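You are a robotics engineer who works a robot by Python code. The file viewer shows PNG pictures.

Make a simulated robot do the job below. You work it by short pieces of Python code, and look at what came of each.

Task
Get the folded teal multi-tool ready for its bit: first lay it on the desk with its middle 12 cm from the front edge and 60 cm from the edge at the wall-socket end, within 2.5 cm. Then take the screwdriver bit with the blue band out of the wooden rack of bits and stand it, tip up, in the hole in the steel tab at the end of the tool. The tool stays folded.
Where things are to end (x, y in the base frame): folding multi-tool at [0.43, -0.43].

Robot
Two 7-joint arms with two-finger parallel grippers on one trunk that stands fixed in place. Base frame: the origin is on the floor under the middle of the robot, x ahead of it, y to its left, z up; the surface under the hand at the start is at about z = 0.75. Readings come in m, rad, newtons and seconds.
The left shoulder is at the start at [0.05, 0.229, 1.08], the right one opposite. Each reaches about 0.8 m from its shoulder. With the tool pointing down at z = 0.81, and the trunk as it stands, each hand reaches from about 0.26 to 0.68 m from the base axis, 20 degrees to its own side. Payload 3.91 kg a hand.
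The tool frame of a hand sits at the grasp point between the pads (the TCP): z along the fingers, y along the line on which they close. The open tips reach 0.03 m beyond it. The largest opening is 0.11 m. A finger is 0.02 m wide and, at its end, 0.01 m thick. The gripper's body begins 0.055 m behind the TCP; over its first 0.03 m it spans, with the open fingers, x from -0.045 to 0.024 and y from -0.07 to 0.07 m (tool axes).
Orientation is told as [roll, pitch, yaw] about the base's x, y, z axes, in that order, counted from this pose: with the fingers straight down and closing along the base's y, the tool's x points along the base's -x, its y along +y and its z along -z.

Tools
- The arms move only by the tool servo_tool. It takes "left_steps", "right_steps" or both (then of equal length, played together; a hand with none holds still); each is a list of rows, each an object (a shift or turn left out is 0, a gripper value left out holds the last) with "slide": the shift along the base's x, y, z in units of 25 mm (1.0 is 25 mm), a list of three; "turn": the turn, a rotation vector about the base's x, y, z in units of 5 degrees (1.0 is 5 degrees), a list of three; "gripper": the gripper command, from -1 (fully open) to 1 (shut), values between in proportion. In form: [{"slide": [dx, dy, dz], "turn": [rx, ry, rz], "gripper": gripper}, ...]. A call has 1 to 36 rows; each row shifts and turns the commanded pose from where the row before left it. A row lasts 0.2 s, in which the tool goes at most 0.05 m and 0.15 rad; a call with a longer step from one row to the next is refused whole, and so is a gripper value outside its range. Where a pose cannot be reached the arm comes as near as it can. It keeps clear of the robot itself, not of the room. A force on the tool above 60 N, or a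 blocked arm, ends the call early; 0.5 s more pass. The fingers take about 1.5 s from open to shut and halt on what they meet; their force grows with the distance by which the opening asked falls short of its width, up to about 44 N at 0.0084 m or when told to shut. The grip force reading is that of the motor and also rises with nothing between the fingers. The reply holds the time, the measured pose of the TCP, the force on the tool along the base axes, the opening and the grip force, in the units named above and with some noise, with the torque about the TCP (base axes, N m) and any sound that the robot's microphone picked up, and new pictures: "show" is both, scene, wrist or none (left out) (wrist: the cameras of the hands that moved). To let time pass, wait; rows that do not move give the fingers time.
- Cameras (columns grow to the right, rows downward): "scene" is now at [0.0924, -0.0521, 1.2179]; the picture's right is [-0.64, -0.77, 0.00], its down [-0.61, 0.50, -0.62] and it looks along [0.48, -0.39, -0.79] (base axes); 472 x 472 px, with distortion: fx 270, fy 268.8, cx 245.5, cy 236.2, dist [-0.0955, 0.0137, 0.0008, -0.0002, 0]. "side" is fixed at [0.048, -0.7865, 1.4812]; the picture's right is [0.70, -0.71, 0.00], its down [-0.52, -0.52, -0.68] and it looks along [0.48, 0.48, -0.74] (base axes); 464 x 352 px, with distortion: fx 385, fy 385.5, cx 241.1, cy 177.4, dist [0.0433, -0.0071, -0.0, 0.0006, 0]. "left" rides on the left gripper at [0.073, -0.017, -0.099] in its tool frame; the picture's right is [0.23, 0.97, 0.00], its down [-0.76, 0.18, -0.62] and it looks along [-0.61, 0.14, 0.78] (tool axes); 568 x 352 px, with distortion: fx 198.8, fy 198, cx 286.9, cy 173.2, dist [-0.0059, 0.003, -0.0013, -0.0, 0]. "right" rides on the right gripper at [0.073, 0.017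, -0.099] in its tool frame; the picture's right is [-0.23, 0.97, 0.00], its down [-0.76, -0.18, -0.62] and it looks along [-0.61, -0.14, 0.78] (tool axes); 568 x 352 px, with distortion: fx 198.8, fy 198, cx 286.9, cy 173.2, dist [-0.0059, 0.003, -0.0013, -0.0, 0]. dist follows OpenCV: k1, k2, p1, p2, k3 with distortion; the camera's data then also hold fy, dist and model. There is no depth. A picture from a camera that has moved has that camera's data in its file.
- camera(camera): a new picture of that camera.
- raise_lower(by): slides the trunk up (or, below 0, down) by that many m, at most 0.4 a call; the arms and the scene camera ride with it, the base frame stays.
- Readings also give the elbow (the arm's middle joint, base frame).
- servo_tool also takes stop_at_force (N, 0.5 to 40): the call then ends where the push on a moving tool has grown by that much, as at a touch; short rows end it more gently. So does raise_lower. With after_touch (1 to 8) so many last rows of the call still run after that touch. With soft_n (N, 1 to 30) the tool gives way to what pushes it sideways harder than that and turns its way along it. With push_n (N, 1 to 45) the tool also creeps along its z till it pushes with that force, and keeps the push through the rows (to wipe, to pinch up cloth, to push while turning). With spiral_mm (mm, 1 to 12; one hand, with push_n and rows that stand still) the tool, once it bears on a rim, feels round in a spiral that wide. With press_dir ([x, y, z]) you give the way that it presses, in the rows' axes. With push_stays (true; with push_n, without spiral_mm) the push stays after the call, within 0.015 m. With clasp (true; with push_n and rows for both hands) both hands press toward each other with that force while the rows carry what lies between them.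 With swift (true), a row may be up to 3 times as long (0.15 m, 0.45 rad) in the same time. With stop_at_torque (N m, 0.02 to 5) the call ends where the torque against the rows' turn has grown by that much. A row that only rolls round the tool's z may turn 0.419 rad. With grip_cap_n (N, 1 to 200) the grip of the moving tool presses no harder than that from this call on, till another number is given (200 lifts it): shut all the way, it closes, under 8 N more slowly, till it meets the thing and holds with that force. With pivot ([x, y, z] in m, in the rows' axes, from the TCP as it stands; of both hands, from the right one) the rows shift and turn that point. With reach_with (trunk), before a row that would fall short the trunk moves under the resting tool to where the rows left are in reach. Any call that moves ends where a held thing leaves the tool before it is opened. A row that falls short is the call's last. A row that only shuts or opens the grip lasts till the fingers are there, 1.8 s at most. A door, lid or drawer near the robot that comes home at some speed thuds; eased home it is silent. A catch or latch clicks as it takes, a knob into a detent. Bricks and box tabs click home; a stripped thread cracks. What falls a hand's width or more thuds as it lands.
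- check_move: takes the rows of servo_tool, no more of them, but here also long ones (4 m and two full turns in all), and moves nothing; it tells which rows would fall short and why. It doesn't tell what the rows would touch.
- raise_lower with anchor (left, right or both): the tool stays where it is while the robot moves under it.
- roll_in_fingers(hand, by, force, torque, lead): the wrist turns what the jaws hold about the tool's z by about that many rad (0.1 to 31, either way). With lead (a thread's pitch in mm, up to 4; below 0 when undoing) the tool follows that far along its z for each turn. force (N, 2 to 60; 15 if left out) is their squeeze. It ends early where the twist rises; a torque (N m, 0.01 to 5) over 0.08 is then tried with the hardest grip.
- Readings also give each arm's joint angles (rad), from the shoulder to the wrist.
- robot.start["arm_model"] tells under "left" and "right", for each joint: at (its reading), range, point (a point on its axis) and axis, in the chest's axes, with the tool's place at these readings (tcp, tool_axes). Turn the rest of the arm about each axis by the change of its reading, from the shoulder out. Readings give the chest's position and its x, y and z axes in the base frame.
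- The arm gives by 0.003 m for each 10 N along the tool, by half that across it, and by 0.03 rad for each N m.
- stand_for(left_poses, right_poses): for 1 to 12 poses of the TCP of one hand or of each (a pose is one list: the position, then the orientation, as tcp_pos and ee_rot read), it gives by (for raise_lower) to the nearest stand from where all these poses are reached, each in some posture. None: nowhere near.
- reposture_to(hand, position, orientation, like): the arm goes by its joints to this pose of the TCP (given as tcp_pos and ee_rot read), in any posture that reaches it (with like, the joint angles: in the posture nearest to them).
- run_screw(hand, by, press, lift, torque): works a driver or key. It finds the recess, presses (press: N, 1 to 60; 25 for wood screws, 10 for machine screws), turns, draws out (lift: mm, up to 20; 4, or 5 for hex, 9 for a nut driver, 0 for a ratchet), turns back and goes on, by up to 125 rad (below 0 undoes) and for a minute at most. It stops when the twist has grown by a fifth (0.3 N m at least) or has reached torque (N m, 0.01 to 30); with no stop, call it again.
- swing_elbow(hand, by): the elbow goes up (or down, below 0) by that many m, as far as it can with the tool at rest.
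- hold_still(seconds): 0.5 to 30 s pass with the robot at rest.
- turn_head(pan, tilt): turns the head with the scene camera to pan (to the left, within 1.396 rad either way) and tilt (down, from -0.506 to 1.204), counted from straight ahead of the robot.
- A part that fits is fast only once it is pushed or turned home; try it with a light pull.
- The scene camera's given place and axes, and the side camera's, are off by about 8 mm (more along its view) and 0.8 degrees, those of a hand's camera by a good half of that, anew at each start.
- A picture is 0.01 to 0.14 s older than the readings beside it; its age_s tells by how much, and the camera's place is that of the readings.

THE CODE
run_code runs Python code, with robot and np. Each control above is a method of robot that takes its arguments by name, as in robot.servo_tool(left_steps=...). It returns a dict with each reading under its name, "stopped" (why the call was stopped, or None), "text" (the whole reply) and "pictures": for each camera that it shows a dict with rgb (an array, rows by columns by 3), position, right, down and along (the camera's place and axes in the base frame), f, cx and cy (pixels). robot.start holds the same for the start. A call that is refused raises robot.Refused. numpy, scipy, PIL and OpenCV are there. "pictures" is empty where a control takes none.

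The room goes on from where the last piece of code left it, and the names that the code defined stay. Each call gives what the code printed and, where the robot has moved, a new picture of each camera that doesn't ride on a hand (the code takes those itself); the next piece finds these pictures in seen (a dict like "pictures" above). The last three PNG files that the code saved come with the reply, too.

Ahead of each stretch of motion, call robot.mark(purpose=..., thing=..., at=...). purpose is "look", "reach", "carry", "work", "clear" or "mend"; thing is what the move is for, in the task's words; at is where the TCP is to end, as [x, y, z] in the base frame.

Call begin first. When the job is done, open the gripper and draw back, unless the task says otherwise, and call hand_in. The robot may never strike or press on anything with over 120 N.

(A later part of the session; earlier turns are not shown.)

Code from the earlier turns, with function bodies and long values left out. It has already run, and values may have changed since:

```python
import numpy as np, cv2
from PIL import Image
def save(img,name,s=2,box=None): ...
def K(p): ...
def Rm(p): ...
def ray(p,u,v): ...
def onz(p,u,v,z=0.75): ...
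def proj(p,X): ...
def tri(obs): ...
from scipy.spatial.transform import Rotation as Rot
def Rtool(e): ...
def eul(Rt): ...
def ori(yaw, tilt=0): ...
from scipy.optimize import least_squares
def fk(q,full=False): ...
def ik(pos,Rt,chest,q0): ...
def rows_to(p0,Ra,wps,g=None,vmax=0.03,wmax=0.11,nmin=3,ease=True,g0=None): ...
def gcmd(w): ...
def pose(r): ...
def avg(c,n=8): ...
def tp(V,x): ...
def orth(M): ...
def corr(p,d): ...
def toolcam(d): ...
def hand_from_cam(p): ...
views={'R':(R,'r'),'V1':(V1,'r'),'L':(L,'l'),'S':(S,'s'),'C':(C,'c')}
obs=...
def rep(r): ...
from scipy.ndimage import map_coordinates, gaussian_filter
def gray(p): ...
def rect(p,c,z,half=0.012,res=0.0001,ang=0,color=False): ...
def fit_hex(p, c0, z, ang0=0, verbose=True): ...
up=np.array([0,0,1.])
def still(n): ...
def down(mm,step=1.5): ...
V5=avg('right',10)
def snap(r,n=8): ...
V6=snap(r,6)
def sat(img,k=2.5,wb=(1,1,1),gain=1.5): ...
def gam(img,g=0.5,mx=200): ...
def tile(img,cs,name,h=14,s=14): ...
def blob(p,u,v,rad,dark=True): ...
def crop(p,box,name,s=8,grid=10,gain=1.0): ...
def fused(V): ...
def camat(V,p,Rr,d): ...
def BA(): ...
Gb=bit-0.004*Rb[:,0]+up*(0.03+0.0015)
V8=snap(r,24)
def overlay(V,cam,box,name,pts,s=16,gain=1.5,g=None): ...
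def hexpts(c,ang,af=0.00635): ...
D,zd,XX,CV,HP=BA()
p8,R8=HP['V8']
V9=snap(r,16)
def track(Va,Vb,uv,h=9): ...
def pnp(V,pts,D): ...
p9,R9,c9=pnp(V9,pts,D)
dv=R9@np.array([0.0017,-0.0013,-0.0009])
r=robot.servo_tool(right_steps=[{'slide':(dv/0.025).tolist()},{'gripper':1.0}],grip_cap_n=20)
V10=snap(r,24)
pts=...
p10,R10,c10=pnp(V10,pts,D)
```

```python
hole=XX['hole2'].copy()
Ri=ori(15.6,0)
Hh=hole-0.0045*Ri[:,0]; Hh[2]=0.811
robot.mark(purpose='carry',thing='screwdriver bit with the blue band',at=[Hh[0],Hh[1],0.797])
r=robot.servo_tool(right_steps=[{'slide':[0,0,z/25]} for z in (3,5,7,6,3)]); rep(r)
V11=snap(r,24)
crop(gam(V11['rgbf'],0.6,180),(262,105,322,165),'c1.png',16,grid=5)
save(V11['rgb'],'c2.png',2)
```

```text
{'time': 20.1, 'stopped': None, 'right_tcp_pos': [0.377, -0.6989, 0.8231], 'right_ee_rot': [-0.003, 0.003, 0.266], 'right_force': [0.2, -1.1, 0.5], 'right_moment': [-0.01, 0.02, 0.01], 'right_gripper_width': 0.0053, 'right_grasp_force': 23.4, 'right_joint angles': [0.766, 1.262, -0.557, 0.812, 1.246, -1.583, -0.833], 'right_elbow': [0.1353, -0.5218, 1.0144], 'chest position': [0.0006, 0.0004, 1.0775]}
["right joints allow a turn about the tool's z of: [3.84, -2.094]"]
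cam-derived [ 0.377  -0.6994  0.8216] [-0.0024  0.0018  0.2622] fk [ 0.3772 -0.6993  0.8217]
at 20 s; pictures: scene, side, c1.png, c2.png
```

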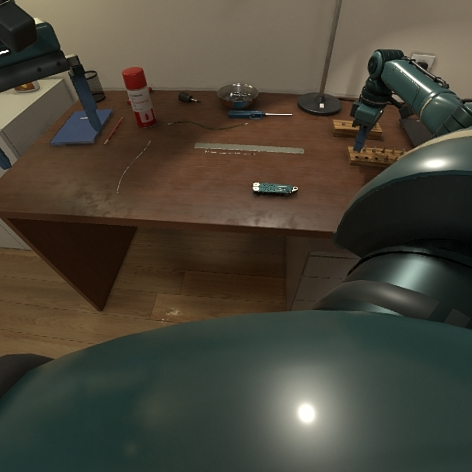

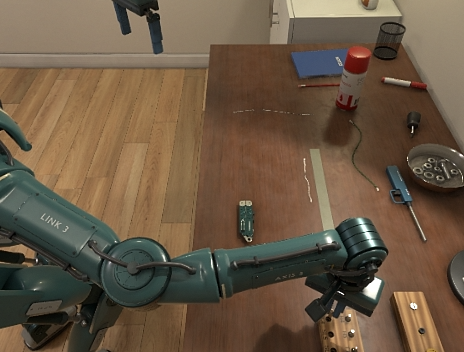

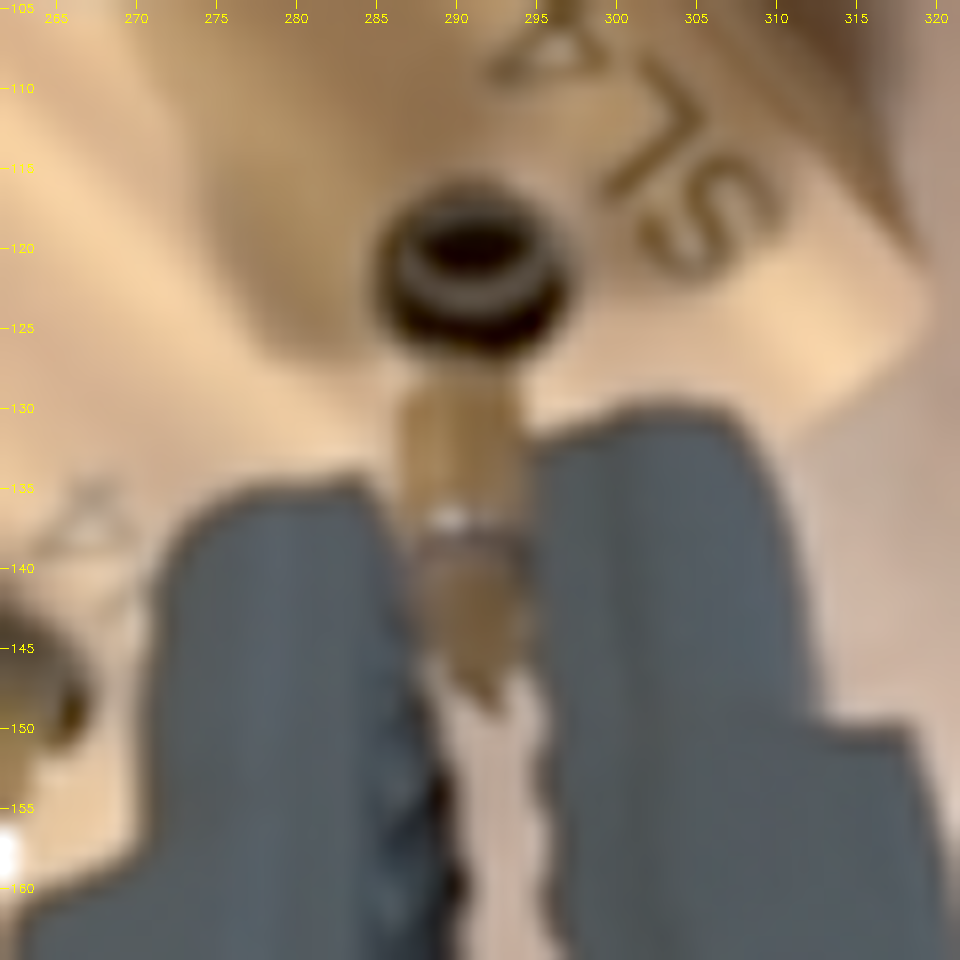

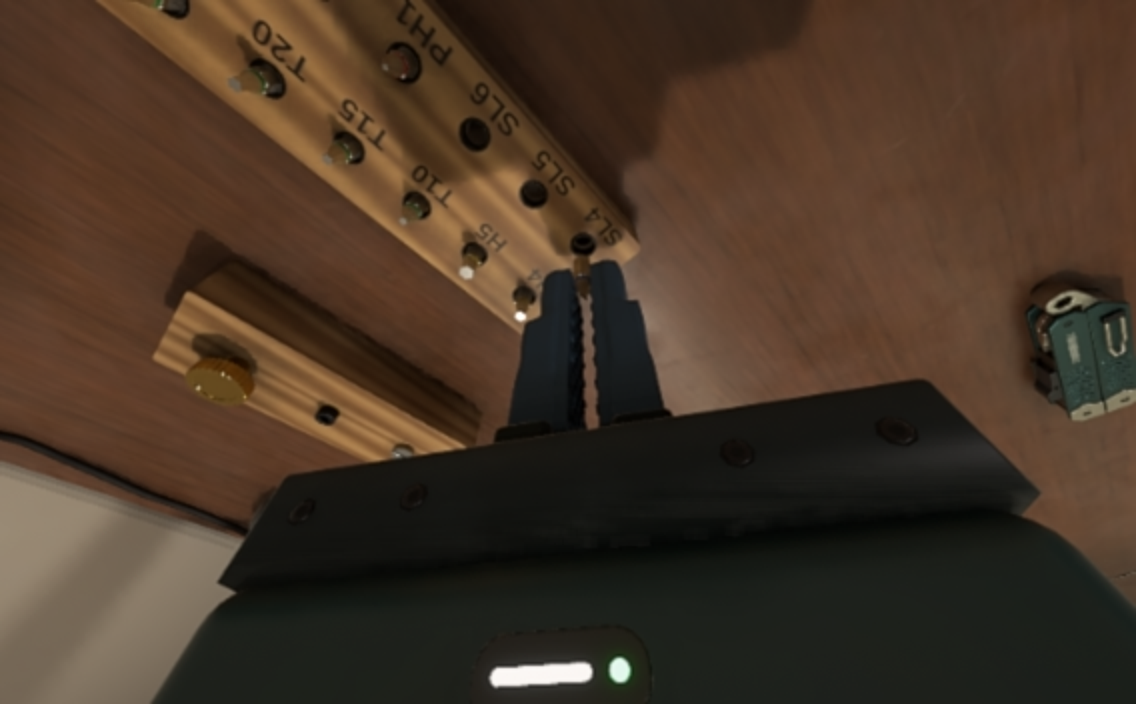

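```python
TC=toolcam(D['r'])
def hext(x,y,z,af=0.00635,ang=30): return hexpts([x,y,z],ang,af)
for z in (0.040,0.0415,0.0439,0.046): print(z,proj(TC,hext(0.0045,0,z)).round(1).tolist())
print('tip',proj(TC,[0.0045,0,0.0189]),'shoulder',proj(TC,hext(0.0045,0,0.0285)).round(1).tolist())
pts=[(XX[n],blob(V11,*proj(camat(V11,*fused(V11),D['r']),XX[n])[0],h,dk)) for n,h,dk in [('eh1',9.5,True),('eh2',11.5,True),('h5',6.5,False)]]
p11,R11,c11=pnp(V11,pts,D);print(p11,eul(R11))
rows=rows_to(p11,R11,[((p11+Hh)/2*[1,1,0]+up*0.823,ori(15.3,0)),(Hh+np.array([-0.001,-0.012,0.006]),Ri),(Hh,Ri)],vmax=0.028)
print(len(rows),robot.check_move(right_steps=rows)['text'])
r=robot.servo_tool(right_steps=rows+still(2)); rep(r)
V12=snap(r,32)
p12,R12=fused(V12);c12=camat(V12,p12,R12,D['r']); print(R12.T@(hole-p12))
tw=lambda P,p,Rr: p+np.atleast_2d(P)@Rr.T
overlay(V12,c12,(262,100,322,160),'c1.png',[(hexpts(hole,45.6,0.0066),(255,0,0),True),(tw(hext(0.0045,0,0.0439),p12,R12),(0,255,255),True)],s=16,g=(0.7,220))
save(V12['rgb'],'c2.png',2)
```

```text
0.04 [[294.5, 129.2], [295.5, 133.5], [291.9, 136.4], [287.4, 135.2], [286.2, 130.9], [289.8, 127.9]]
0.0415 [[294.4, 128.3], [295.4, 132.5], [291.9, 135.5], [287.4, 134.3], [286.2, 130.0], [289.8, 127.0]]
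0.0439 [[294.3, 126.9], [295.3, 131.1], [291.8, 134.0], [287.4, 132.8], [286.3, 128.6], [289.7, 125.6]]
0.046 [[294.3, 125.7], [295.2, 129.9], [291.8, 132.8], [287.3, 131.6], [286.3, 127.4], [289.7, 124.4]]
tip [[291.3834 146.6901]] shoulder [[295.0, 136.5], [296.0, 141.0], [292.3, 144.0], [287.4, 142.8], [286.2, 138.4], [290.0, 135.2]]
[ 0.377  -0.6988  0.8219] [-0.0026  0.0024  0.2641]
11 every row is in reach
{'time': 22.9, 'stopped': None, 'right_tcp_pos': [0.4003, -0.4698, 0.8125], 'right_ee_rot': [-0.002, -0.003, 0.274], 'right_force': [-0.8, -0.7, -0.2], 'right_moment': [0.01, 0.02, -0.01], 'right_gripper_width': 0.0053, 'right_grasp_force': 23.2, 'right_joint angles': [0.524, 1.344, -0.6, 1.707, 1.367, -1.531, -0.01], 'right_elbow': [0.1066, -0.5265, 1.0186], 'chest position': [0.0006, 0.0004, 1.0777]}
["right joints allow a turn about the tool's z of: [2.967, -2.967]"]
cam-derived [ 0.4    -0.4688  0.8111] [-0.0006 -0.0049  0.2713] fk [ 0.4005 -0.4696  0.8111]
[ 0.0042 -0.0013  0.0532]
at 23 s; pictures: scene, side, c1.png, c2.png
```

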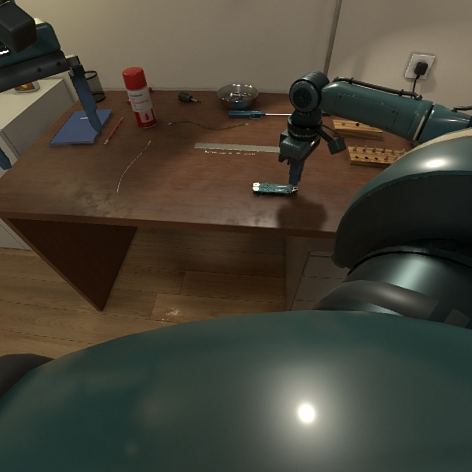

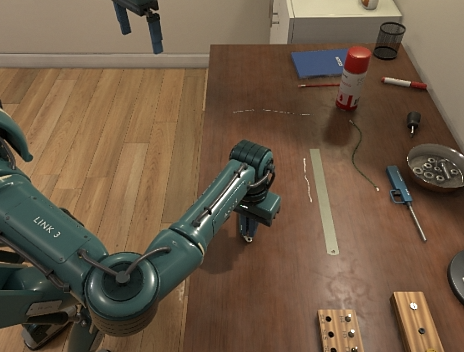

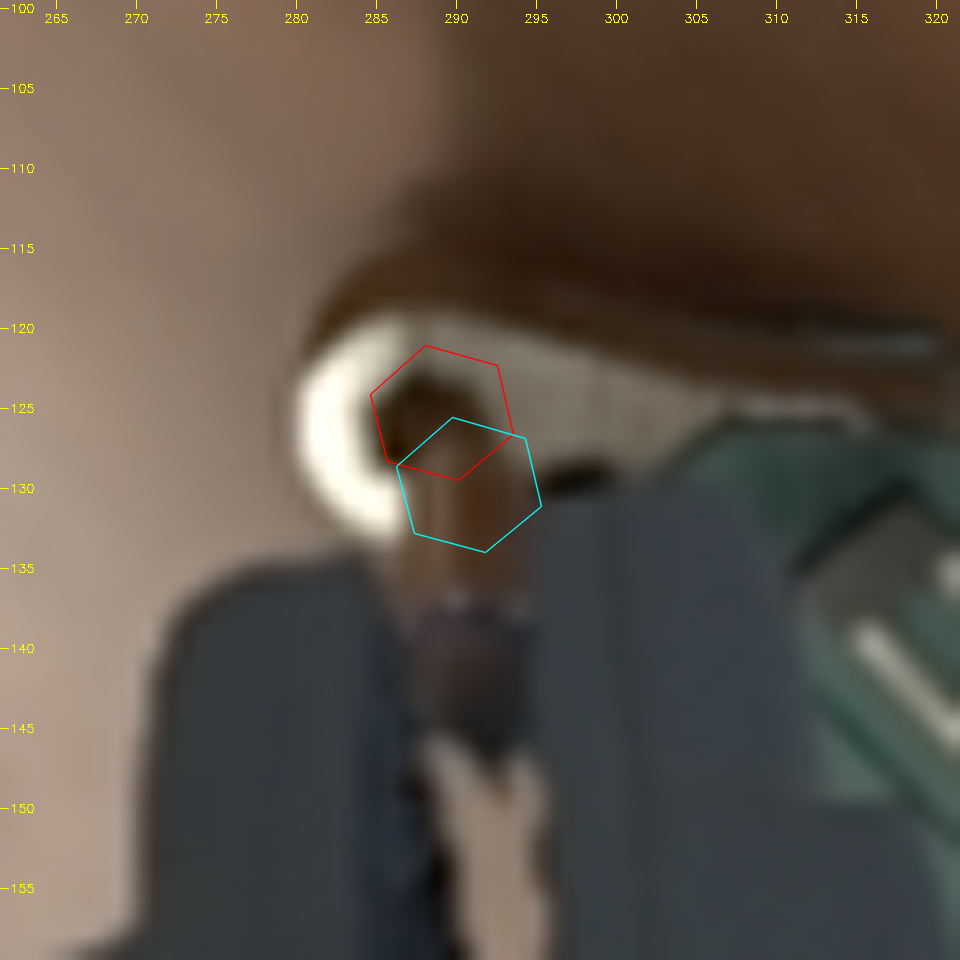

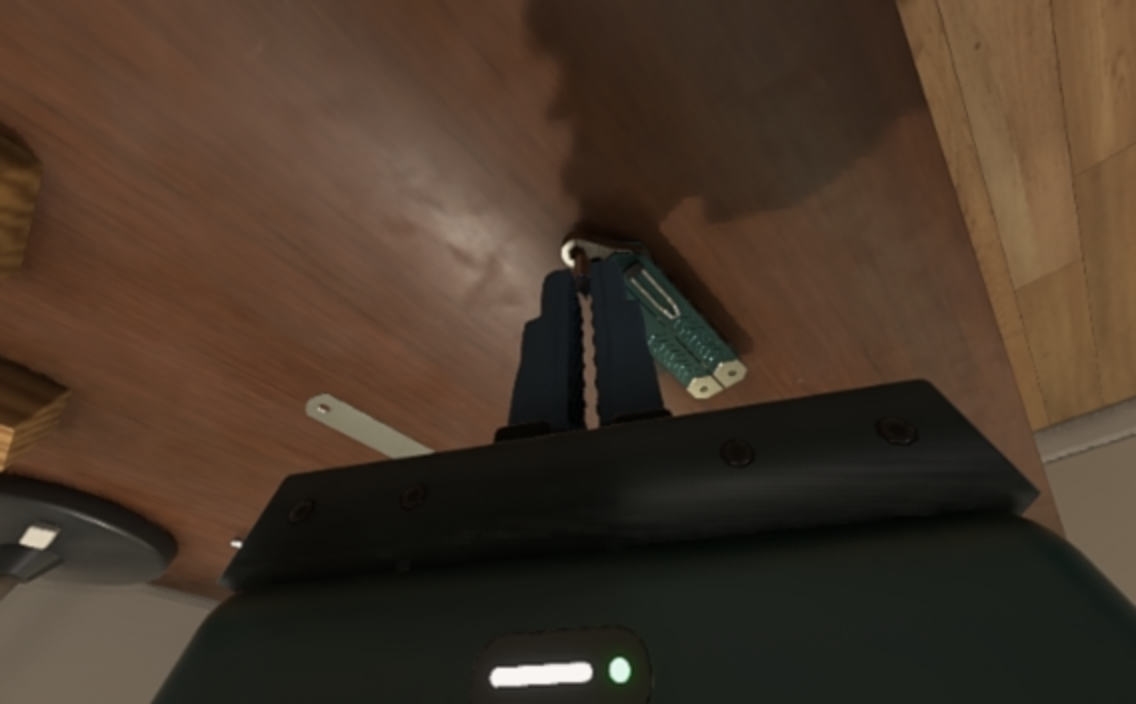

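```python
V12b=avg('right',48); V12['rgbf']=(V12['rgbf']*32+V12b['rgbf']*48)/80
a=crop(gam(V11['rgbf'],1.0,170),(280,112,302,142),None,26,grid=2)
b=crop(gam(V12['rgbf'],0.6,110),(278,112,300,142),None,26,grid=2)
Image.fromarray(np.hstack([a,b])).save('c1.png')
np.set_printoptions(linewidth=200)
print(np.arange(283,298));print(gray(V11)[123:140,283:298].round().astype(int))
print(np.arange(279,298));print(gray(V12)[117:140,279:298].round().astype(int))
ims=[]
for V,cam in ((V5,CV['V5']),(V6,CV['V6']),(V12,c12)):
    im=np.ascontiguousarray(gam(rect(cam,hole,hole[2],half=0.011,res=0.00005,ang=45.6),0.7,230))
    cv2.polylines(im,[np.round(220+hexpts([0,0,0],0,0.0066)[:,:2]/0.00005).astype(np.int32)],True,(255,0,0),1); cv2.circle(im,(220,220),130,(255,0,0),1); ims.append(im)
Image.fromarray(np.hstack(ims)).save('c2.png')
```

```text
[283 284 285 286 287 288 289 290 291 292 293 294 295 296 297]
[[ 61  57  32  13   9  16  21  26  27  26  23  19  10   5  26]
 [ 60  60  37  16   4   4   9  14  15  14   9   4   2  10  41]
 [ 60  63  50  28   8   3   3   2   2   2   1   1   3  28  65]
 [ 64  68  69  56  31  19  15   9   6   3   3   8  24  60  94]
 [ 73  77  84  90  68  49  38  32  28  20  21  39  66  96 106]
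 [ 90  92  98 104  92  69  54  46  44  41  43  68 103 113 109]
 [ 99  97 100 100  79  60  52  47  44  45  46  72 110 119 115]
 [106 102 100  88  60  51  51  45  41  41  41  64 108 120 116]
 [116 110 103  86  57  52  53  45  40  40  40  55  90  87  68]
 [123 117 108  90  60  55  56  46  41  41  40  38  45  40  31]
 [120 114 109  90  62  58  59  48  42  42  42  36  29  27  28]
 [ 71  69  87  86  63  58  60  49  43  43  44  39  32  30  30]
 [ 33  37  65  80  60  54  55  48  43  45  44  41  33  30  30]
 [ 30  29  41  60  56  53  62  61  47  48  44  39  33  30  30]
 [ 33  31  34  50  54  56  78  81  51  49  41  36  33  31  31]
 [ 33  32  30  40  50  43  44  44  31  30  27  27  29  31  30]
 [ 33  32  30  33  42  35  37  37  35  31  26  20  25  30  31]]
[279 280 281 282 283 284 285 286 287 288 289 290 291 292 293 294 295 296 297]
[[ 65  64  61  52  35  24  22  22  21  20  18  18  16  14  13  12  12  13  11]
 [ 66  65  58  40  25  21  22  22  22  22  20  19  16  14  14  13  14  16  16]
 [ 67  66  50  28  20  26  38  44  38  37  38  34  25  21  16  13  14  16  16]
 [ 68  66  43  22  38  72  93  94  66  55  63  60  50  45  35  29  23  19  14]
 [ 69  63  36  49 103 142 145 119  73  58  70  68  66  65  66  65  54  43  32]
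 [ 68  59  59 124 178 174 151 113  66  50  62  65  67  70  72  75  75  73  67]
 [ 67  69 127 201 209 176 133  80  33  22  36  44  53  66  67  68  70  71  73]
 [ 66  95 189 226 208 155  89  37  11   9  14  19  31  55  62  64  65  67  69]
 [ 66 104 208 226 193 112  43  15  12  11  11  14  20  43  57  62  65  68  70]
 [ 67 109 215 227 200 111  34  13  15  14  17  18  16  31  56  62  64  67  67]
 [ 68 109 213 227 211 129  44  10  14  19  27  25  19  26  49  61  66  67  66]
 [ 70 100 194 226 217 148  58  11  15  30  40  31  24  25  37  52  58  49  43]
 [ 73  81 147 216 221 179 109  69  37  38  44  31  23  24  27  36  34  19  11]
 [ 76  72 102 181 219 216 195 158  74  40  45  30  21  21  22  27  18   6   5]
 [ 78  74  73 116 185 216 221 185  84  40  46  30  20  20  21  25  23  23  26]
 [ 80  78  72  75 113 161 191 171  80  40  45  30  21  21  21  24  27  28  30]
 [ 82  80  77  71  71  88 114 111  59  42  44  31  22  22  23  24  27  29  30]
 [ 70  69  63  53  44  42  58  60  43  41  43  31  24  24  25  26  27  29  29]
 [ 37  37  35  31  27  27  41  48  40  39  41  31  24  24  24  26  27  29  29]
 [ 24  25  26  27  26  25  30  39  38  39  40  36  27  24  24  26  27  29  29]
 [ 26  27  27  27  27  25  27  35  39  37  38  46  31  24  27  32  29  29  29]
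 [ 26  27  27  28  28  26  24  28  36  31  28  28  21  17  24  31  28  29  29]
 [ 26  27  28  28  28  26  22  23  32  27  28  26  23  19  18  19  23  29  29]]
at 23 s; pictures: c1.png, c2.png
```

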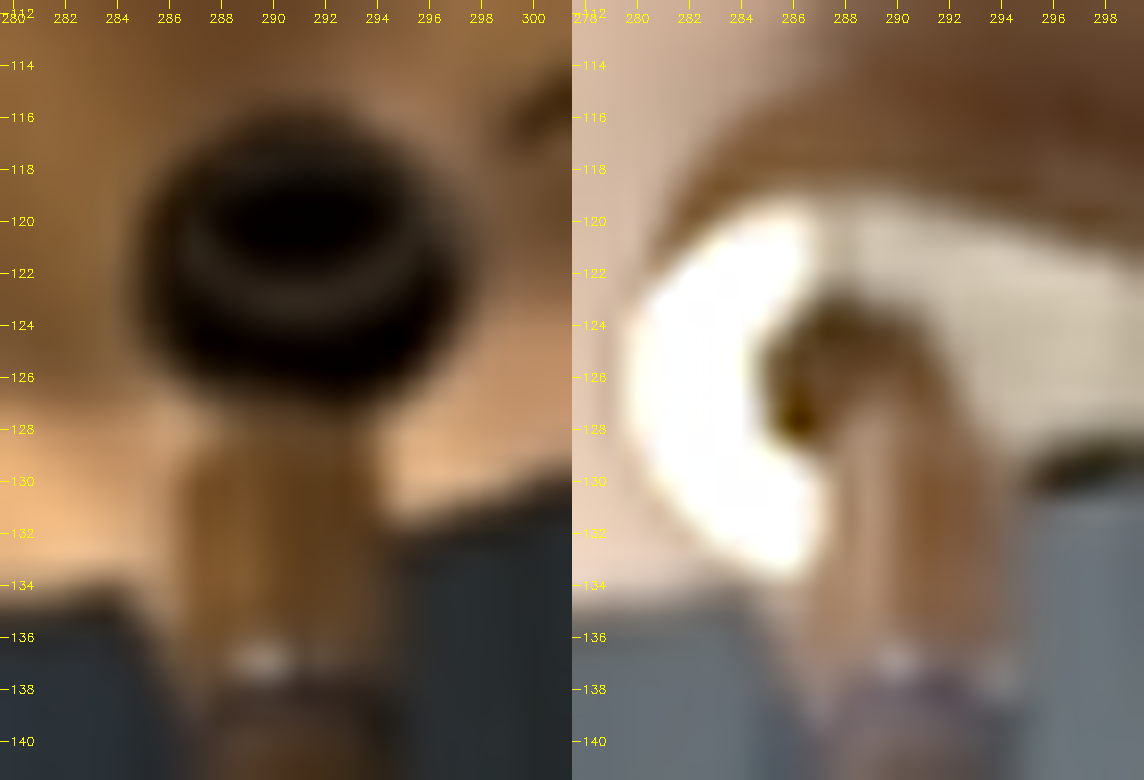

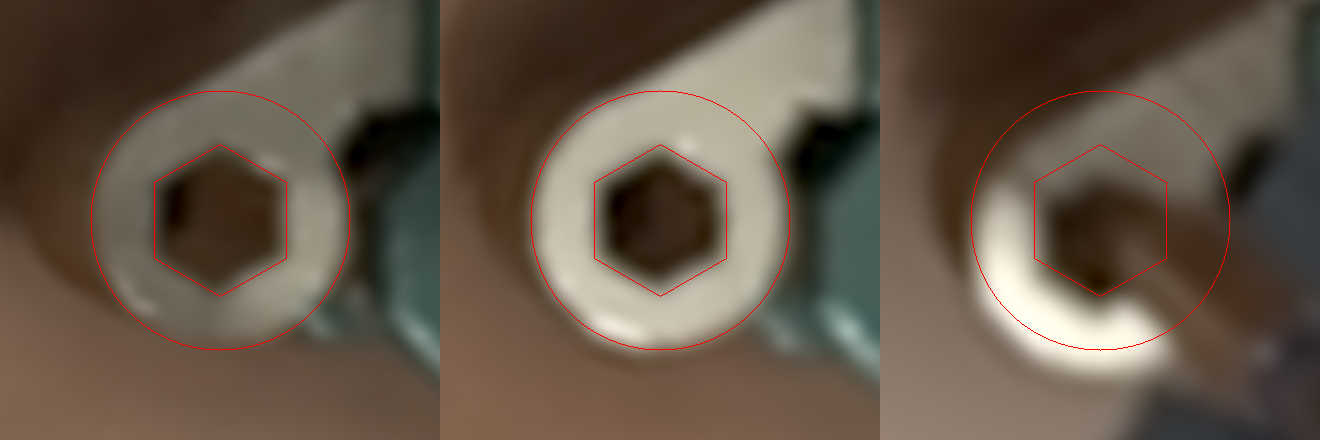

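```python
def ringfit(V,cam,c0,z,a_out,a_in,ang=45.6,verbose=True):
    g=np.sqrt(gray(V)); c=np.array(c0[:2],float)
    for it in range(4):
        def edge(th,r0,sgn):
            rr=np.linspace(r0-0.0014,r0+0.0014,57); e=np.array([np.cos(th),np.sin(th)])
            uv=proj(cam,np.c_[c+rr[:,None]*e,np.full_like(rr,z)]); v=map_coordinates(g,[uv[:,1],uv[:,0]],order=3)
            w=np.clip(sgn*np.gradient(v),0,None)**3; return c+e*(w@rr/(w.sum()+1e-12))
        po=np.array([edge(np.radians(a+ang),0.0065,-1) for a in a_out]); 
        pi_=np.array([edge(np.radians(a+ang),0.0034,1) for a in a_in]) if len(a_in) else np.zeros((0,2))
        n=np.array([[np.cos(np.radians(ang+60*k)),np.sin(np.radians(ang+60*k))] for k in range(6)])
        def f(x):
            return np.r_[np.linalg.norm(po-x[:2],axis=1)-0.0065-x[2],((pi_-x[:2])@n.T).max(1)-0.0033+x[2] if len(pi_) else [],x[2]*1.5]*1000
        s=least_squares(f,[*c,0],x_scale=1e-3,loss='soft_l1',f_scale=0.15); c=s.x[:2]
    uv=proj(cam,[*c,z])[0]
    if verbose: print('ring',c.round(5),'bloom',round(s.x[2]*1000,2),'rms',np.sqrt(np.mean(s.fun**2)).round(2),'px',uv.round(2))
    return np.array([*c,z]),uv
ao=list(range(125,296,6)); ai=list(range(80,275,8))
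for V,cam in ((V5,CV['V5']),(V6,CV['V6'])):
    ringfit(V,cam,hole,hole[2],ao,ai); ringfit(V,cam,hole,hole[2],ao,[]); ringfit(V,cam,hole,hole[2],range(125,335,6),range(0,360,8))
g0=onz(c12,288.4,126.5,hole[2])
h12,uv12=ringfit(V12,c12,g0,hole[2],ao,ai); ringfit(V12,c12,g0,hole[2],ao,[])
print('hole in hand',R12.T@(h12-p12))
# height check from the rivets at the far end
print(proj(c12,[XX['rivf2'],XX['rivn2']]),blob(V12,352,193.5,2.5),blob(V12,365.5,186.5,2.5))
crop(V12,(295,115,385,205),'c1.png',11,gain=1.6,grid=5)
```

```text
ring [ 0.3967 -0.4715] bloom 0.02 rms 0.2 px [271.56 108.06]
ring [ 0.3965 -0.4716] bloom -0.19 rms 0.1 px [271.59 107.63]
ring [ 0.3966 -0.4716] bloom 0.07 rms 0.23 px [271.57 107.88]
ring [ 0.3969 -0.4715] bloom 0.15 rms 0.18 px [270.69  82.97]
ring [ 0.3967 -0.4717] bloom -0.06 rms 0.09 px [270.61  82.6 ]
ring [ 0.3967 -0.4715] bloom 0.21 rms 0.26 px [270.75  82.72]
ring [ 0.3977 -0.4723] bloom 0.14 rms 0.16 px [288.4  126.56]
ring [ 0.3977 -0.4725] bloom -0.06 rms 0.07 px [288.17 126.43]
hole in hand [ 0.0033 -0.0021  0.0532]
[[351.8209 193.2381]
 [366.1997 185.2184]] (np.float64(351.42), np.float64(194.09)) (np.float64(365.57), np.float64(186.24))
at 23 s; pictures: c1.png
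```

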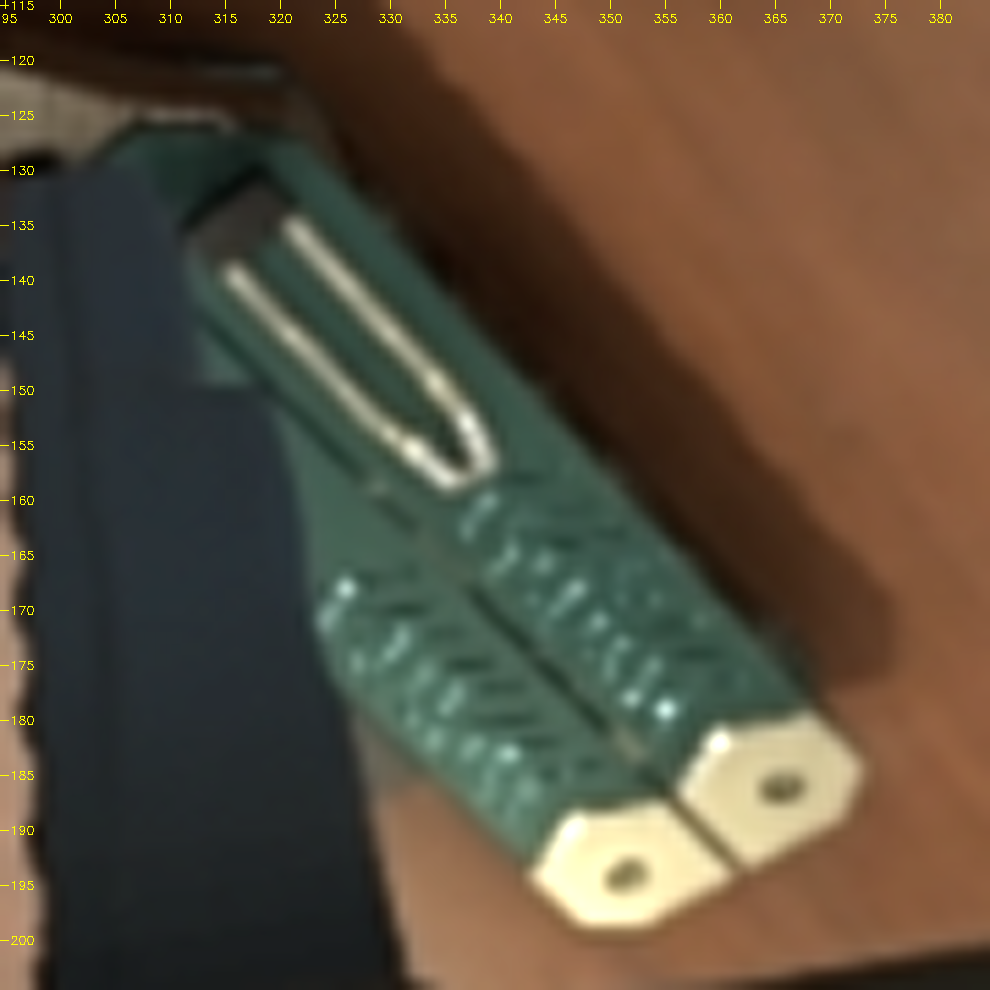

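```python
dv=R12@np.array([-0.0008,-0.0021,0.0072])
robot.mark(purpose='carry',thing='screwdriver bit with the blue band',at=[*(p12+dv)[:2],0.797])
r=robot.servo_tool(right_steps=[{'slide':(dv*k/0.025).tolist()} for k in (0.4,0.4,0.2)]+still(2)); rep(r)
V13=snap(r,48)
p13,R13=fused(V13); p13[2]=(V13['pc'][2]+fk(V13['q'])[0][2]+V13['ch'][2]+V13['tcp'][2])/3; c13=camat(V13,p13,R13,D['r'])
g0=p13+R13@np.array([0.0042,0,p13[2]-hole[2]])
ao2=list(range(125,280,6))
h13,uv13=ringfit(V13,c13,g0,hole[2],ao2,[])
print('hole in hand',R13.T@(h13-p13))
th=np.radians(np.arange(0,360,5)); circ=lambda c,rr:c+rr*np.c_[np.cos(th),np.sin(th),0*th]
a=overlay(V13,c13,(276,114,306,144),None,[(hexpts(h13,45.6,0.0066),(255,0,0),True),(circ(h13,0.0065),(255,0,0),True),(tw(hext(0.0042,0,0.0437),p13,R13),(0,255,255),True)],s=22,g=(0.6,170))
b=crop(gam(V13['rgbf'],0.6,130),(276,114,306,144),None,22,grid=5)
Image.fromarray(np.hstack([a,b])).save('c1.png')
print(blob(V13,*(np.array([351.4,194.1])+[5,3]),3.5),blob(V13,*(np.array([365.6,186.2])+[6,3]),3.5))
```

```text
{'time': 24.0, 'stopped': None, 'right_tcp_pos': [0.4016, -0.4717, 0.8056], 'right_ee_rot': [-0.002, -0.003, 0.274], 'right_force': [0.4, -0.1, -1.0], 'right_moment': [0.01, 0.0, -0.04], 'right_gripper_width': 0.0053, 'right_grasp_force': 22.9, 'right_joint angles': [0.518, 1.333, -0.606, 1.689, 1.356, -1.518, -0.021], 'right_elbow': [0.1071, -0.5268, 1.0149], 'chest position': [0.0006, 0.0004, 1.0777]}
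["right joints allow a turn about the tool's z of: [2.967, -2.967]"]
cam-derived [ 0.401  -0.4701  0.8044] [ 0.0012 -0.0025  0.2715] fk [ 0.4021 -0.4718  0.8037]
ring [ 0.3918 -0.4926] bloom -2.89 rms 1.07 px [264.25 121.33]
hole in hand [ 0.0151 -0.0183  0.0459]
(np.float64(355.84), np.float64(198.01)) (np.float64(370.53), np.float64(190.0))
at 24 s; pictures: scene, side, c1.png
```

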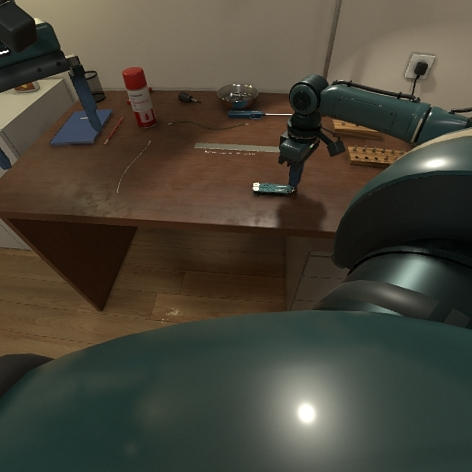

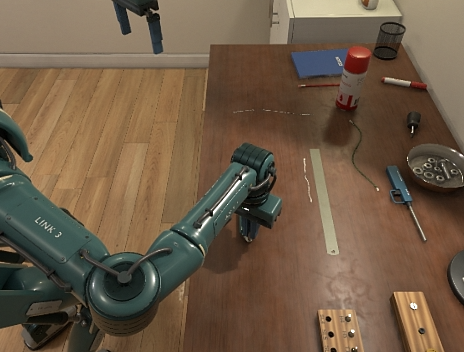

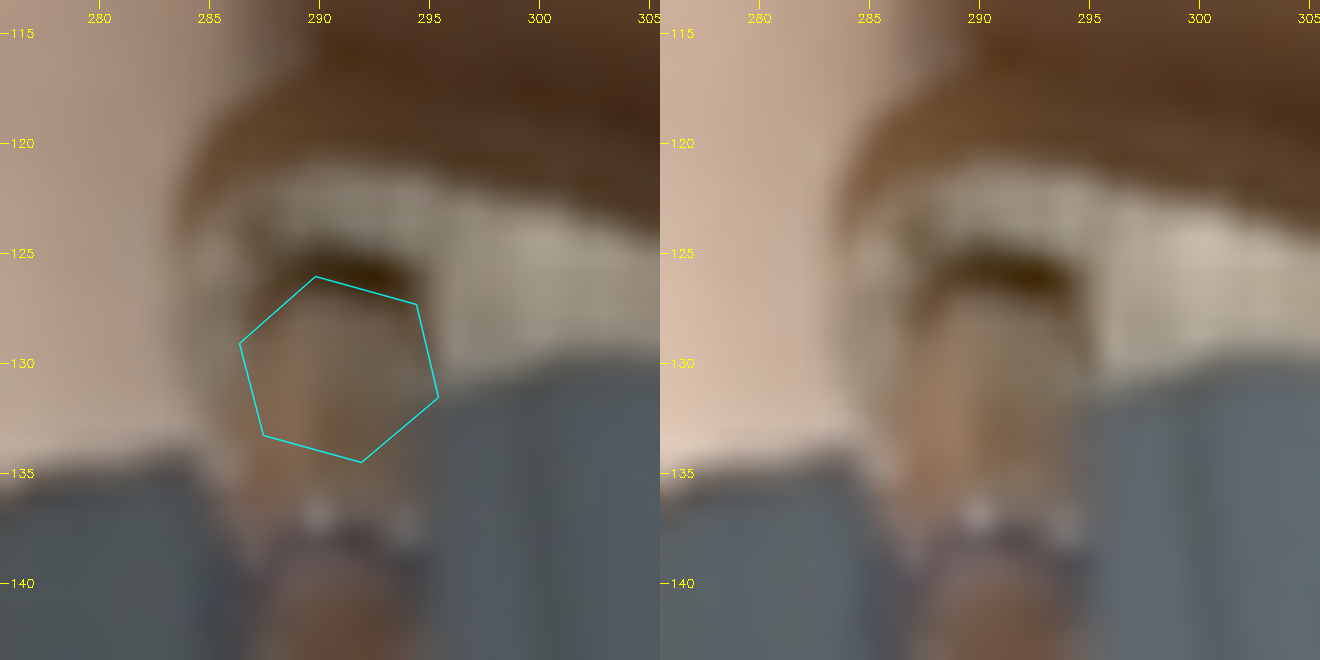

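```python
def rel(Va,pa,Ra_,Vb,guess,feats):
    ca=camat(Va,pa,Ra_,D['r']); W=[onz(ca,*uv,z) for uv,z,h in feats]
    cg=camat(Vb,pa+guess,Ra_,D['r']); ob=[]
    a=cv2.GaussianBlur(np.sqrt(gray(Va)),(0,0),0.6);b=cv2.GaussianBlur(np.sqrt(gray(Vb)),(0,0),0.6)
    for X,(uv,z,h) in zip(W,feats):
        g=np.linspace(-h,h,21)*0.001; gx,gy=np.meshgrid(g,g); Pw=X+np.c_[gx.ravel(),gy.ravel(),0*gx.ravel()]
        ua=proj(ca,Pw);ub=proj(cg,Pw);T=map_coordinates(a,[ua[:,1],ua[:,0]],order=3);T=(T-T.mean())/T.std()
        def f(d):
            I=map_coordinates(b,[ub[:,1]+d[1],ub[:,0]+d[0]],order=3);return (I-I.mean())/I.std()-T
        s=least_squares(f,[0.01,0.01],loss='soft_l1',f_scale=0.3); ob.append(proj(cg,X)[0]+s.x)
    def f(e):
        cam=camat(Vb,pa+guess+e,Ra_,D['r']); return np.r_[((proj(cam,W)-np.array(ob))/0.15).ravel(),e/np.array([1e-3,1e-3,4e-4])]
    s=least_squares(f,np.zeros(3),x_scale=1e-3,loss='soft_l1'); print('dev from commanded',s.x,(s.fun[:-3]*0.15).round(2))
    return pa+guess+s.x
feats=[((351.4,194.1),0.7628,5),((365.6,186.2),0.7628,5),((318,132),0.763,3.5),((336,157),0.764,4),((162,204),0.748,6),((118,272),0.756,6),((20,268),0.765,10)]
p13=rel(V12,p12,R12,V13,dv,feats[:5]); R13=R12; c13=camat(V13,p13,R13,D['r'])
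print('hole in hand',R13.T@(h12-p13),proj(c13,h12))
a=overlay(V13,c13,(276,114,306,144),None,[(hexpts(h12,45.6,0.0066),(255,0,0),True),(circ(h12,0.0065),(255,0,0),True),(tw(hext(0.0042,0,0.0437),p13,R13),(0,255,255),True)],s=30,g=(0.6,150))
Image.fromarray(a).save('c1.png')
```

```text
dev from commanded [ 0.0002 -0.0005  0.0003] [ 0.06  0.11  0.03  0.08 -0.01 -0.06 -0.11 -0.11  0.04  0.05]
hole in hand [0.0041 0.0005 0.0463] [[291.4444 128.804 ]]
at 24 s; pictures: c1.png
```

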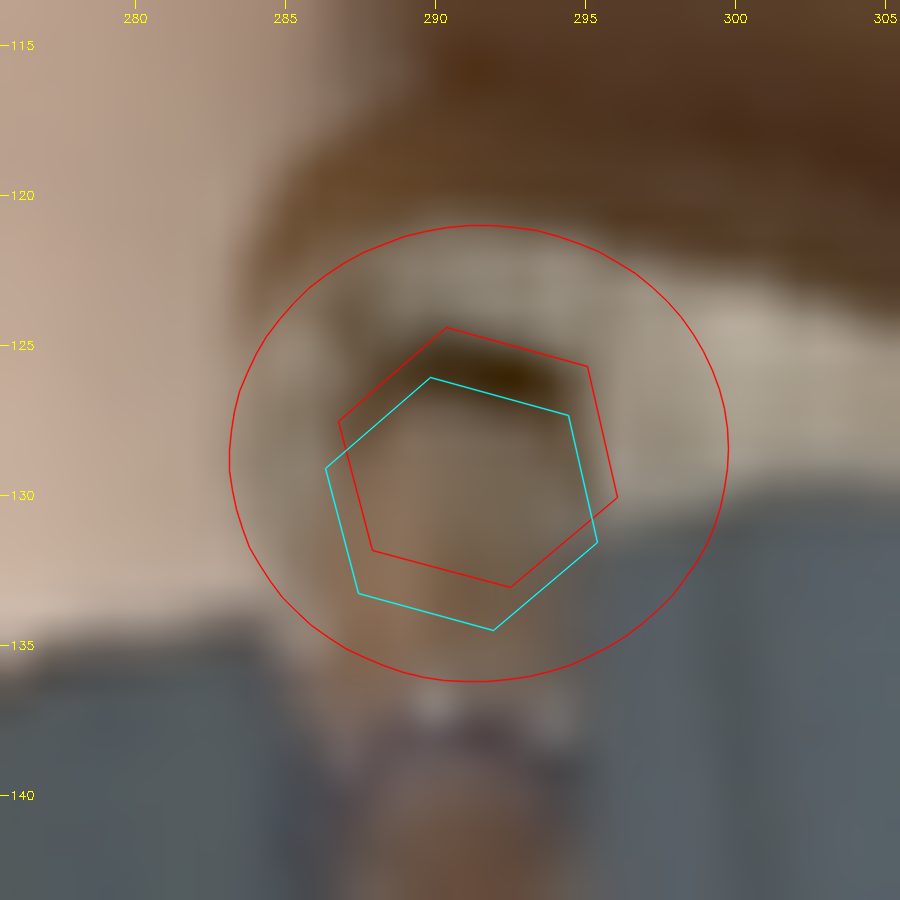

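```python
lat=R13@np.array([0,0.00035,0])
rows=[{'slide':((lat-up*0.001)/0.025).tolist()}]+down(3.5,0.7)+down(3.8,1.0)
robot.mark(purpose='carry',thing='screwdriver bit with the blue band',at=(p13+lat-up*0.0083).tolist())
r=robot.servo_tool(right_steps=rows,stop_at_force=2.5); rep(r)
V14=snap(r,32)
dz=V14['pc'][2]/2+V14['tcp'][2]/2-(V13['pc'][2]+V13['tcp'][2])/2;print(dz)
p14=rel(V13,p13,R13,V14,lat+up*dz,[((355.8,198.0),0.7628,5),((370.5,190.0),0.7628,5),((321,135),0.763,3.5),((340,161),0.764,4)]); c14=camat(V14,p14,R13,D['r'])
print('hole in hand',R13.T@(h12-p14))
a=overlay(V14,c14,(276,114,306,144),None,[(hexpts(h12,45.6,0.0066),(255,0,0),True),(circ(h12,0.0065),(255,0,0),True),(tw(hext(0.0042,0,0.0437),p14,R13),(0,255,255),True)],s=22,g=(0.6,150))
b=crop(gam(V14['rgbf'],0.6,130),(276,114,306,144),None,22,grid=5)
Image.fromarray(np.hstack([a,b])).save('c1.png')
```

```text
{'time': 26.1, 'stopped': "stopped in row 8 (right hand): the force on the tool changed by as much as was asked; the commanded pose now lies on the row's line, as far along as the tool got", 'right_tcp_pos': [0.4017, -0.4723, 0.8014], 'right_ee_rot': [-0.002, -0.001, 0.274], 'right_force': [-0.8, 0.2, 0.0], 'right_moment': [0.03, 0.01, 0.01], 'right_gripper_width': 0.0053, 'right_grasp_force': 23.1, 'right_joint angles': [0.513, 1.33, -0.607, 1.686, 1.353, -1.511, -0.023], 'right_elbow': [0.1072, -0.526, 1.0111], 'chest position': [0.0006, 0.0004, 1.0777]}
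["right joints allow a turn about the tool's z of: [2.967, -2.967]", "stopped in row 8 (right hand): the force on the tool changed by as much as was asked; the commanded pose now lies on the row's line, as far along as the tool got"]
cam-derived [ 0.4011 -0.4712  0.8009] [-0.0022 -0.0024  0.2731] fk [ 0.4023 -0.4717  0.8008]
-0.0038248026320186757
dev from commanded [ 0.0002 -0.0003  0.0005] [-0.06  0.04  0.02  0.   -0.07 -0.16  0.12  0.15]
hole in hand [0.0042 0.0005 0.0429]
at 26 s; pictures: scene, side, c1.png
```

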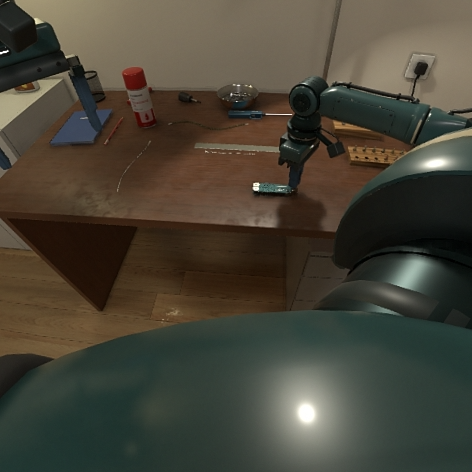

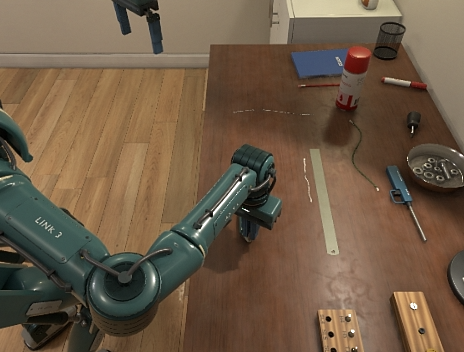

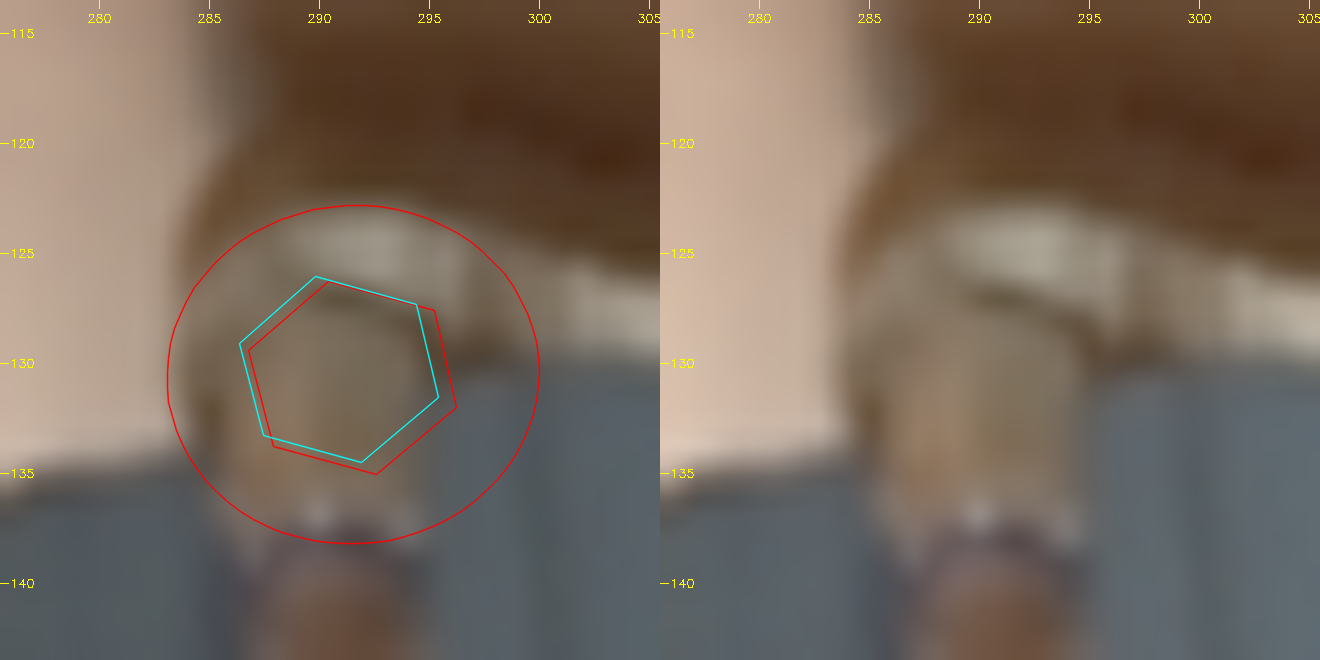

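```python
lat=R13@np.array([0.0001,0.00065,0])
rows=[{'slide':(lat/0.025).tolist()}]+still(1)+down(2.4,0.6)+down(3.0,1.0)
robot.mark(purpose='carry',thing='screwdriver bit with the blue band',at=(p14+lat-up*0.0054).tolist())
r=robot.servo_tool(right_steps=rows,stop_at_force=3.0); rep(r)
V15=snap(r,32)
F13=[((355.8,198.0),0.7628,5),((370.5,190.0),0.7628,5),((321,135),0.763,3.5),((340,161),0.764,4)]
def check(V,latg):
    dz=V['pc'][2]/2+V['tcp'][2]/2-(V13['pc'][2]+V13['tcp'][2])/2;print(dz)
    p=rel(V13,p13,R13,V,latg+up*dz,F13); c=camat(V,p,R13,D['r'])
    print('hole in hand',R13.T@(h12-p))
    a=overlay(V,c,(276,114,306,144),None,[(hexpts(h12,45.6,0.0066),(255,0,0),True),(circ(h12,0.0065),(255,0,0),True),(tw(hext(0.0042,0,0.043),p,R13),(0,255,255),True)],s=22,g=(0.6,150))
    b=crop(gam(V['rgbf'],0.6,130),(276,114,306,144),None,22,grid=5)
    Image.fromarray(np.hstack([a,b])).save('c1.png'); return p
p15=check(V15,lat)
```

```text
{'time': 27.8, 'stopped': "stopped in row 6 (right hand): the force on the tool changed by as much as was asked; the commanded pose now lies on the row's line, as far along as the tool got", 'right_tcp_pos': [0.4017, -0.4722, 0.8014], 'right_ee_rot': [-0.002, -0.003, 0.274], 'right_force': [-0.6, 0.0, 0.6], 'right_moment': [0.01, 0.02, -0.01], 'right_gripper_width': 0.0053, 'right_grasp_force': 22.9, 'right_joint angles': [0.513, 1.33, -0.607, 1.686, 1.353, -1.511, -0.023], 'right_elbow': [0.1072, -0.526, 1.0111], 'chest position': [0.0006, 0.0004, 1.0777]}
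["right joints allow a turn about the tool's z of: [2.967, -2.967]", "stopped in row 6 (right hand): the force on the tool changed by as much as was asked; the commanded pose now lies on the row's line, as far along as the tool got"]
cam-derived [ 0.4011 -0.4712  0.8009] [-0.0021 -0.0026  0.2732] fk [ 0.4023 -0.4717  0.8008]
-0.003819405519956076
dev from commanded [ 0.0003 -0.0006  0.0004] [-0.04  0.07  0.    0.02 -0.01 -0.15  0.04  0.08]
hole in hand [0.0042 0.0004 0.0429]
at 28 s; pictures: scene, side, c1.png
```

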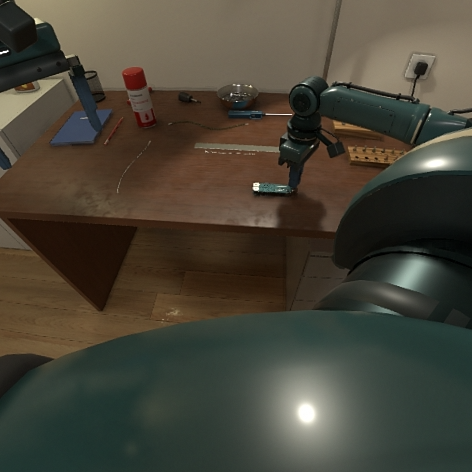

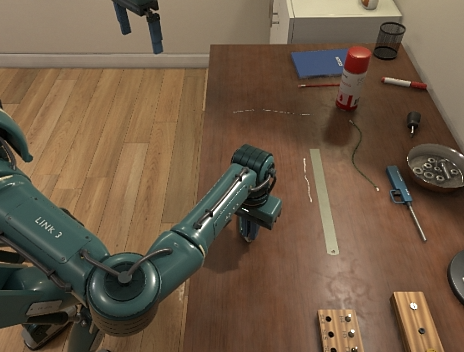

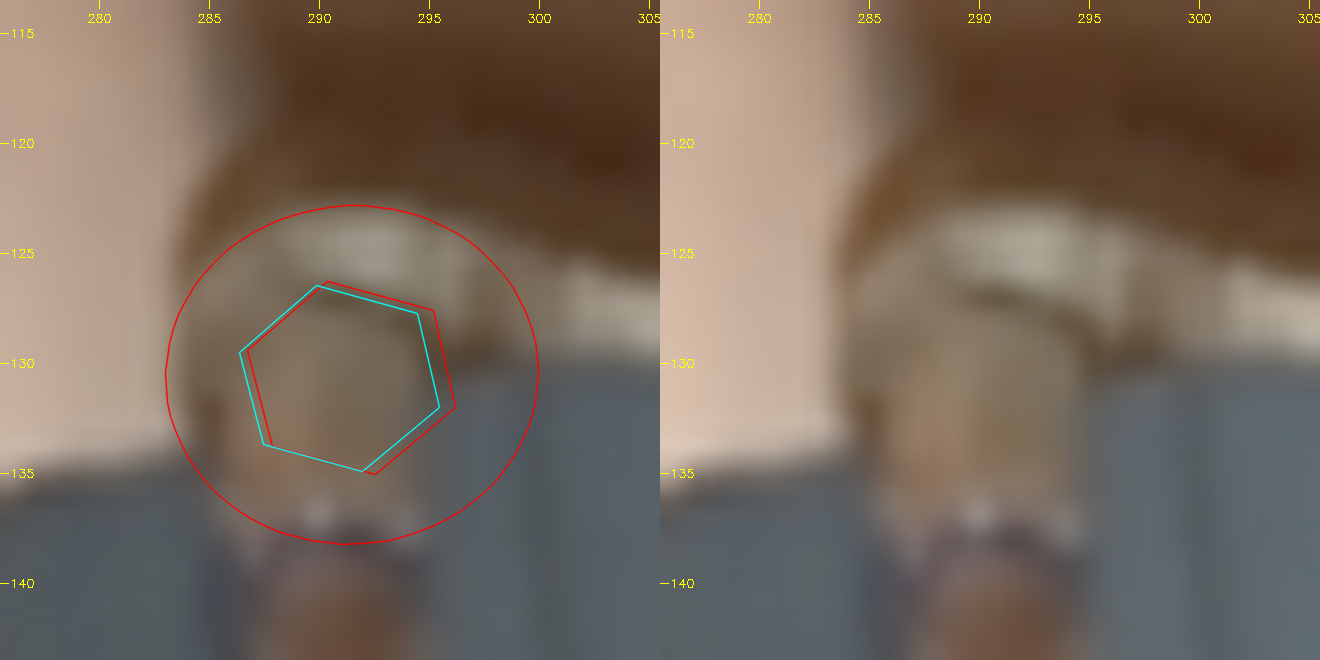

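```python
V15b=avg('right',48); V15['rgbf']=(V15['rgbf']*32+V15b['rgbf']*48)/80
print(np.arange(282,300));print(gray(V15)[121:136,282:300].round().astype(int))
print(gray(V13)[121:136,282:300].round().astype(int))
def stretch(V,lo,hi): return np.clip((V['rgbf']-lo)/(hi-lo)*255,0,255).astype(np.uint8)
a=crop(stretch(V15,20,80),(280,119,302,141),None,30,grid=2);b=crop(stretch(V13,10,80),(280,119,302,141),None,30,grid=2)
Image.fromarray(np.hstack([a,b])).save('c1.png')
```

```text
[282 283 284 285 286 287 288 289 290 291 292 293 294 295 296 297 298 299]
[[64 62 55 38 23 19 20 19 16 15 14 14 14 14 14 14 14 13]
 [65 62 49 29 20 20 21 20 17 17 16 16 16 15 14 15 15 15]
 [66 61 41 23 21 23 26 30 31 34 34 34 29 21 19 17 16 15]
 [67 58 36 23 25 30 36 45 48 53 56 56 48 37 36 29 23 18]
 [67 55 31 28 36 38 37 43 50 55 60 60 51 45 48 38 32 30]
 [68 55 35 39 41 39 35 37 42 45 54 56 49 45 46 35 32 34]
 [70 58 40 42 40 38 35 31 26 24 28 34 37 40 43 32 31 36]
 [70 59 40 37 36 35 36 36 35 32 30 26 22 27 36 29 28 34]
 [71 59 38 32 32 33 36 38 37 36 34 31 27 20 24 20 22 30]
 [71 58 35 30 32 35 38 40 38 35 33 33 31 20 18 18 20 24]
 [71 58 34 29 33 38 40 41 37 34 33 32 31 23 23 25 27 25]
 [73 62 34 22 31 39 41 41 36 33 33 32 30 26 26 28 28 26]
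 [73 65 40 22 31 39 41 40 35 32 32 32 29 27 27 28 28 26]
 [53 44 31 23 31 38 38 40 35 32 32 32 29 27 28 28 28 26]
 [30 27 24 24 29 34 36 38 36 35 35 34 29 27 28 28 28 26]]
[[65 62 44 26 24 24 24 27 31 31 29 25 24 21 16 15 15 15]
 [65 57 36 26 30 31 35 40 43 46 47 45 48 42 31 29 24 20]
 [66 56 35 34 37 32 34 42 44 47 49 48 55 52 50 54 48 45]
 [67 56 40 43 38 27 30 36 33 38 44 46 53 50 52 60 60 67]
 [68 58 47 52 45 29 24 22 16 17 21 27 39 45 55 62 64 70]
 [69 62 52 51 44 32 20 14 11  9  7  8 18 35 54 61 62 67]
 [70 62 50 44 39 28 20 24 24 20 15 14 17 35 55 58 59 64]
 [70 61 50 44 40 27 26 34 34 32 29 26 23 34 55 55 55 60]
 [70 61 49 47 44 33 34 38 37 34 32 31 28 31 57 56 54 58]
 [71 65 53 48 44 37 37 40 37 34 32 32 33 32 50 52 50 46]
 [72 67 56 48 42 38 39 40 35 32 32 32 35 34 39 36 32 28]
 [75 73 63 49 41 38 39 40 33 30 30 30 29 28 29 28 27 25]
 [74 71 64 53 43 39 39 40 32 28 29 29 27 26 27 28 28 26]
 [54 45 43 50 48 39 37 39 33 29 29 28 28 27 28 28 29 26]
 [30 26 28 42 47 37 35 37 34 32 32 30 28 27 28 28 29 26]]
at 28 s; pictures: c1.png
```

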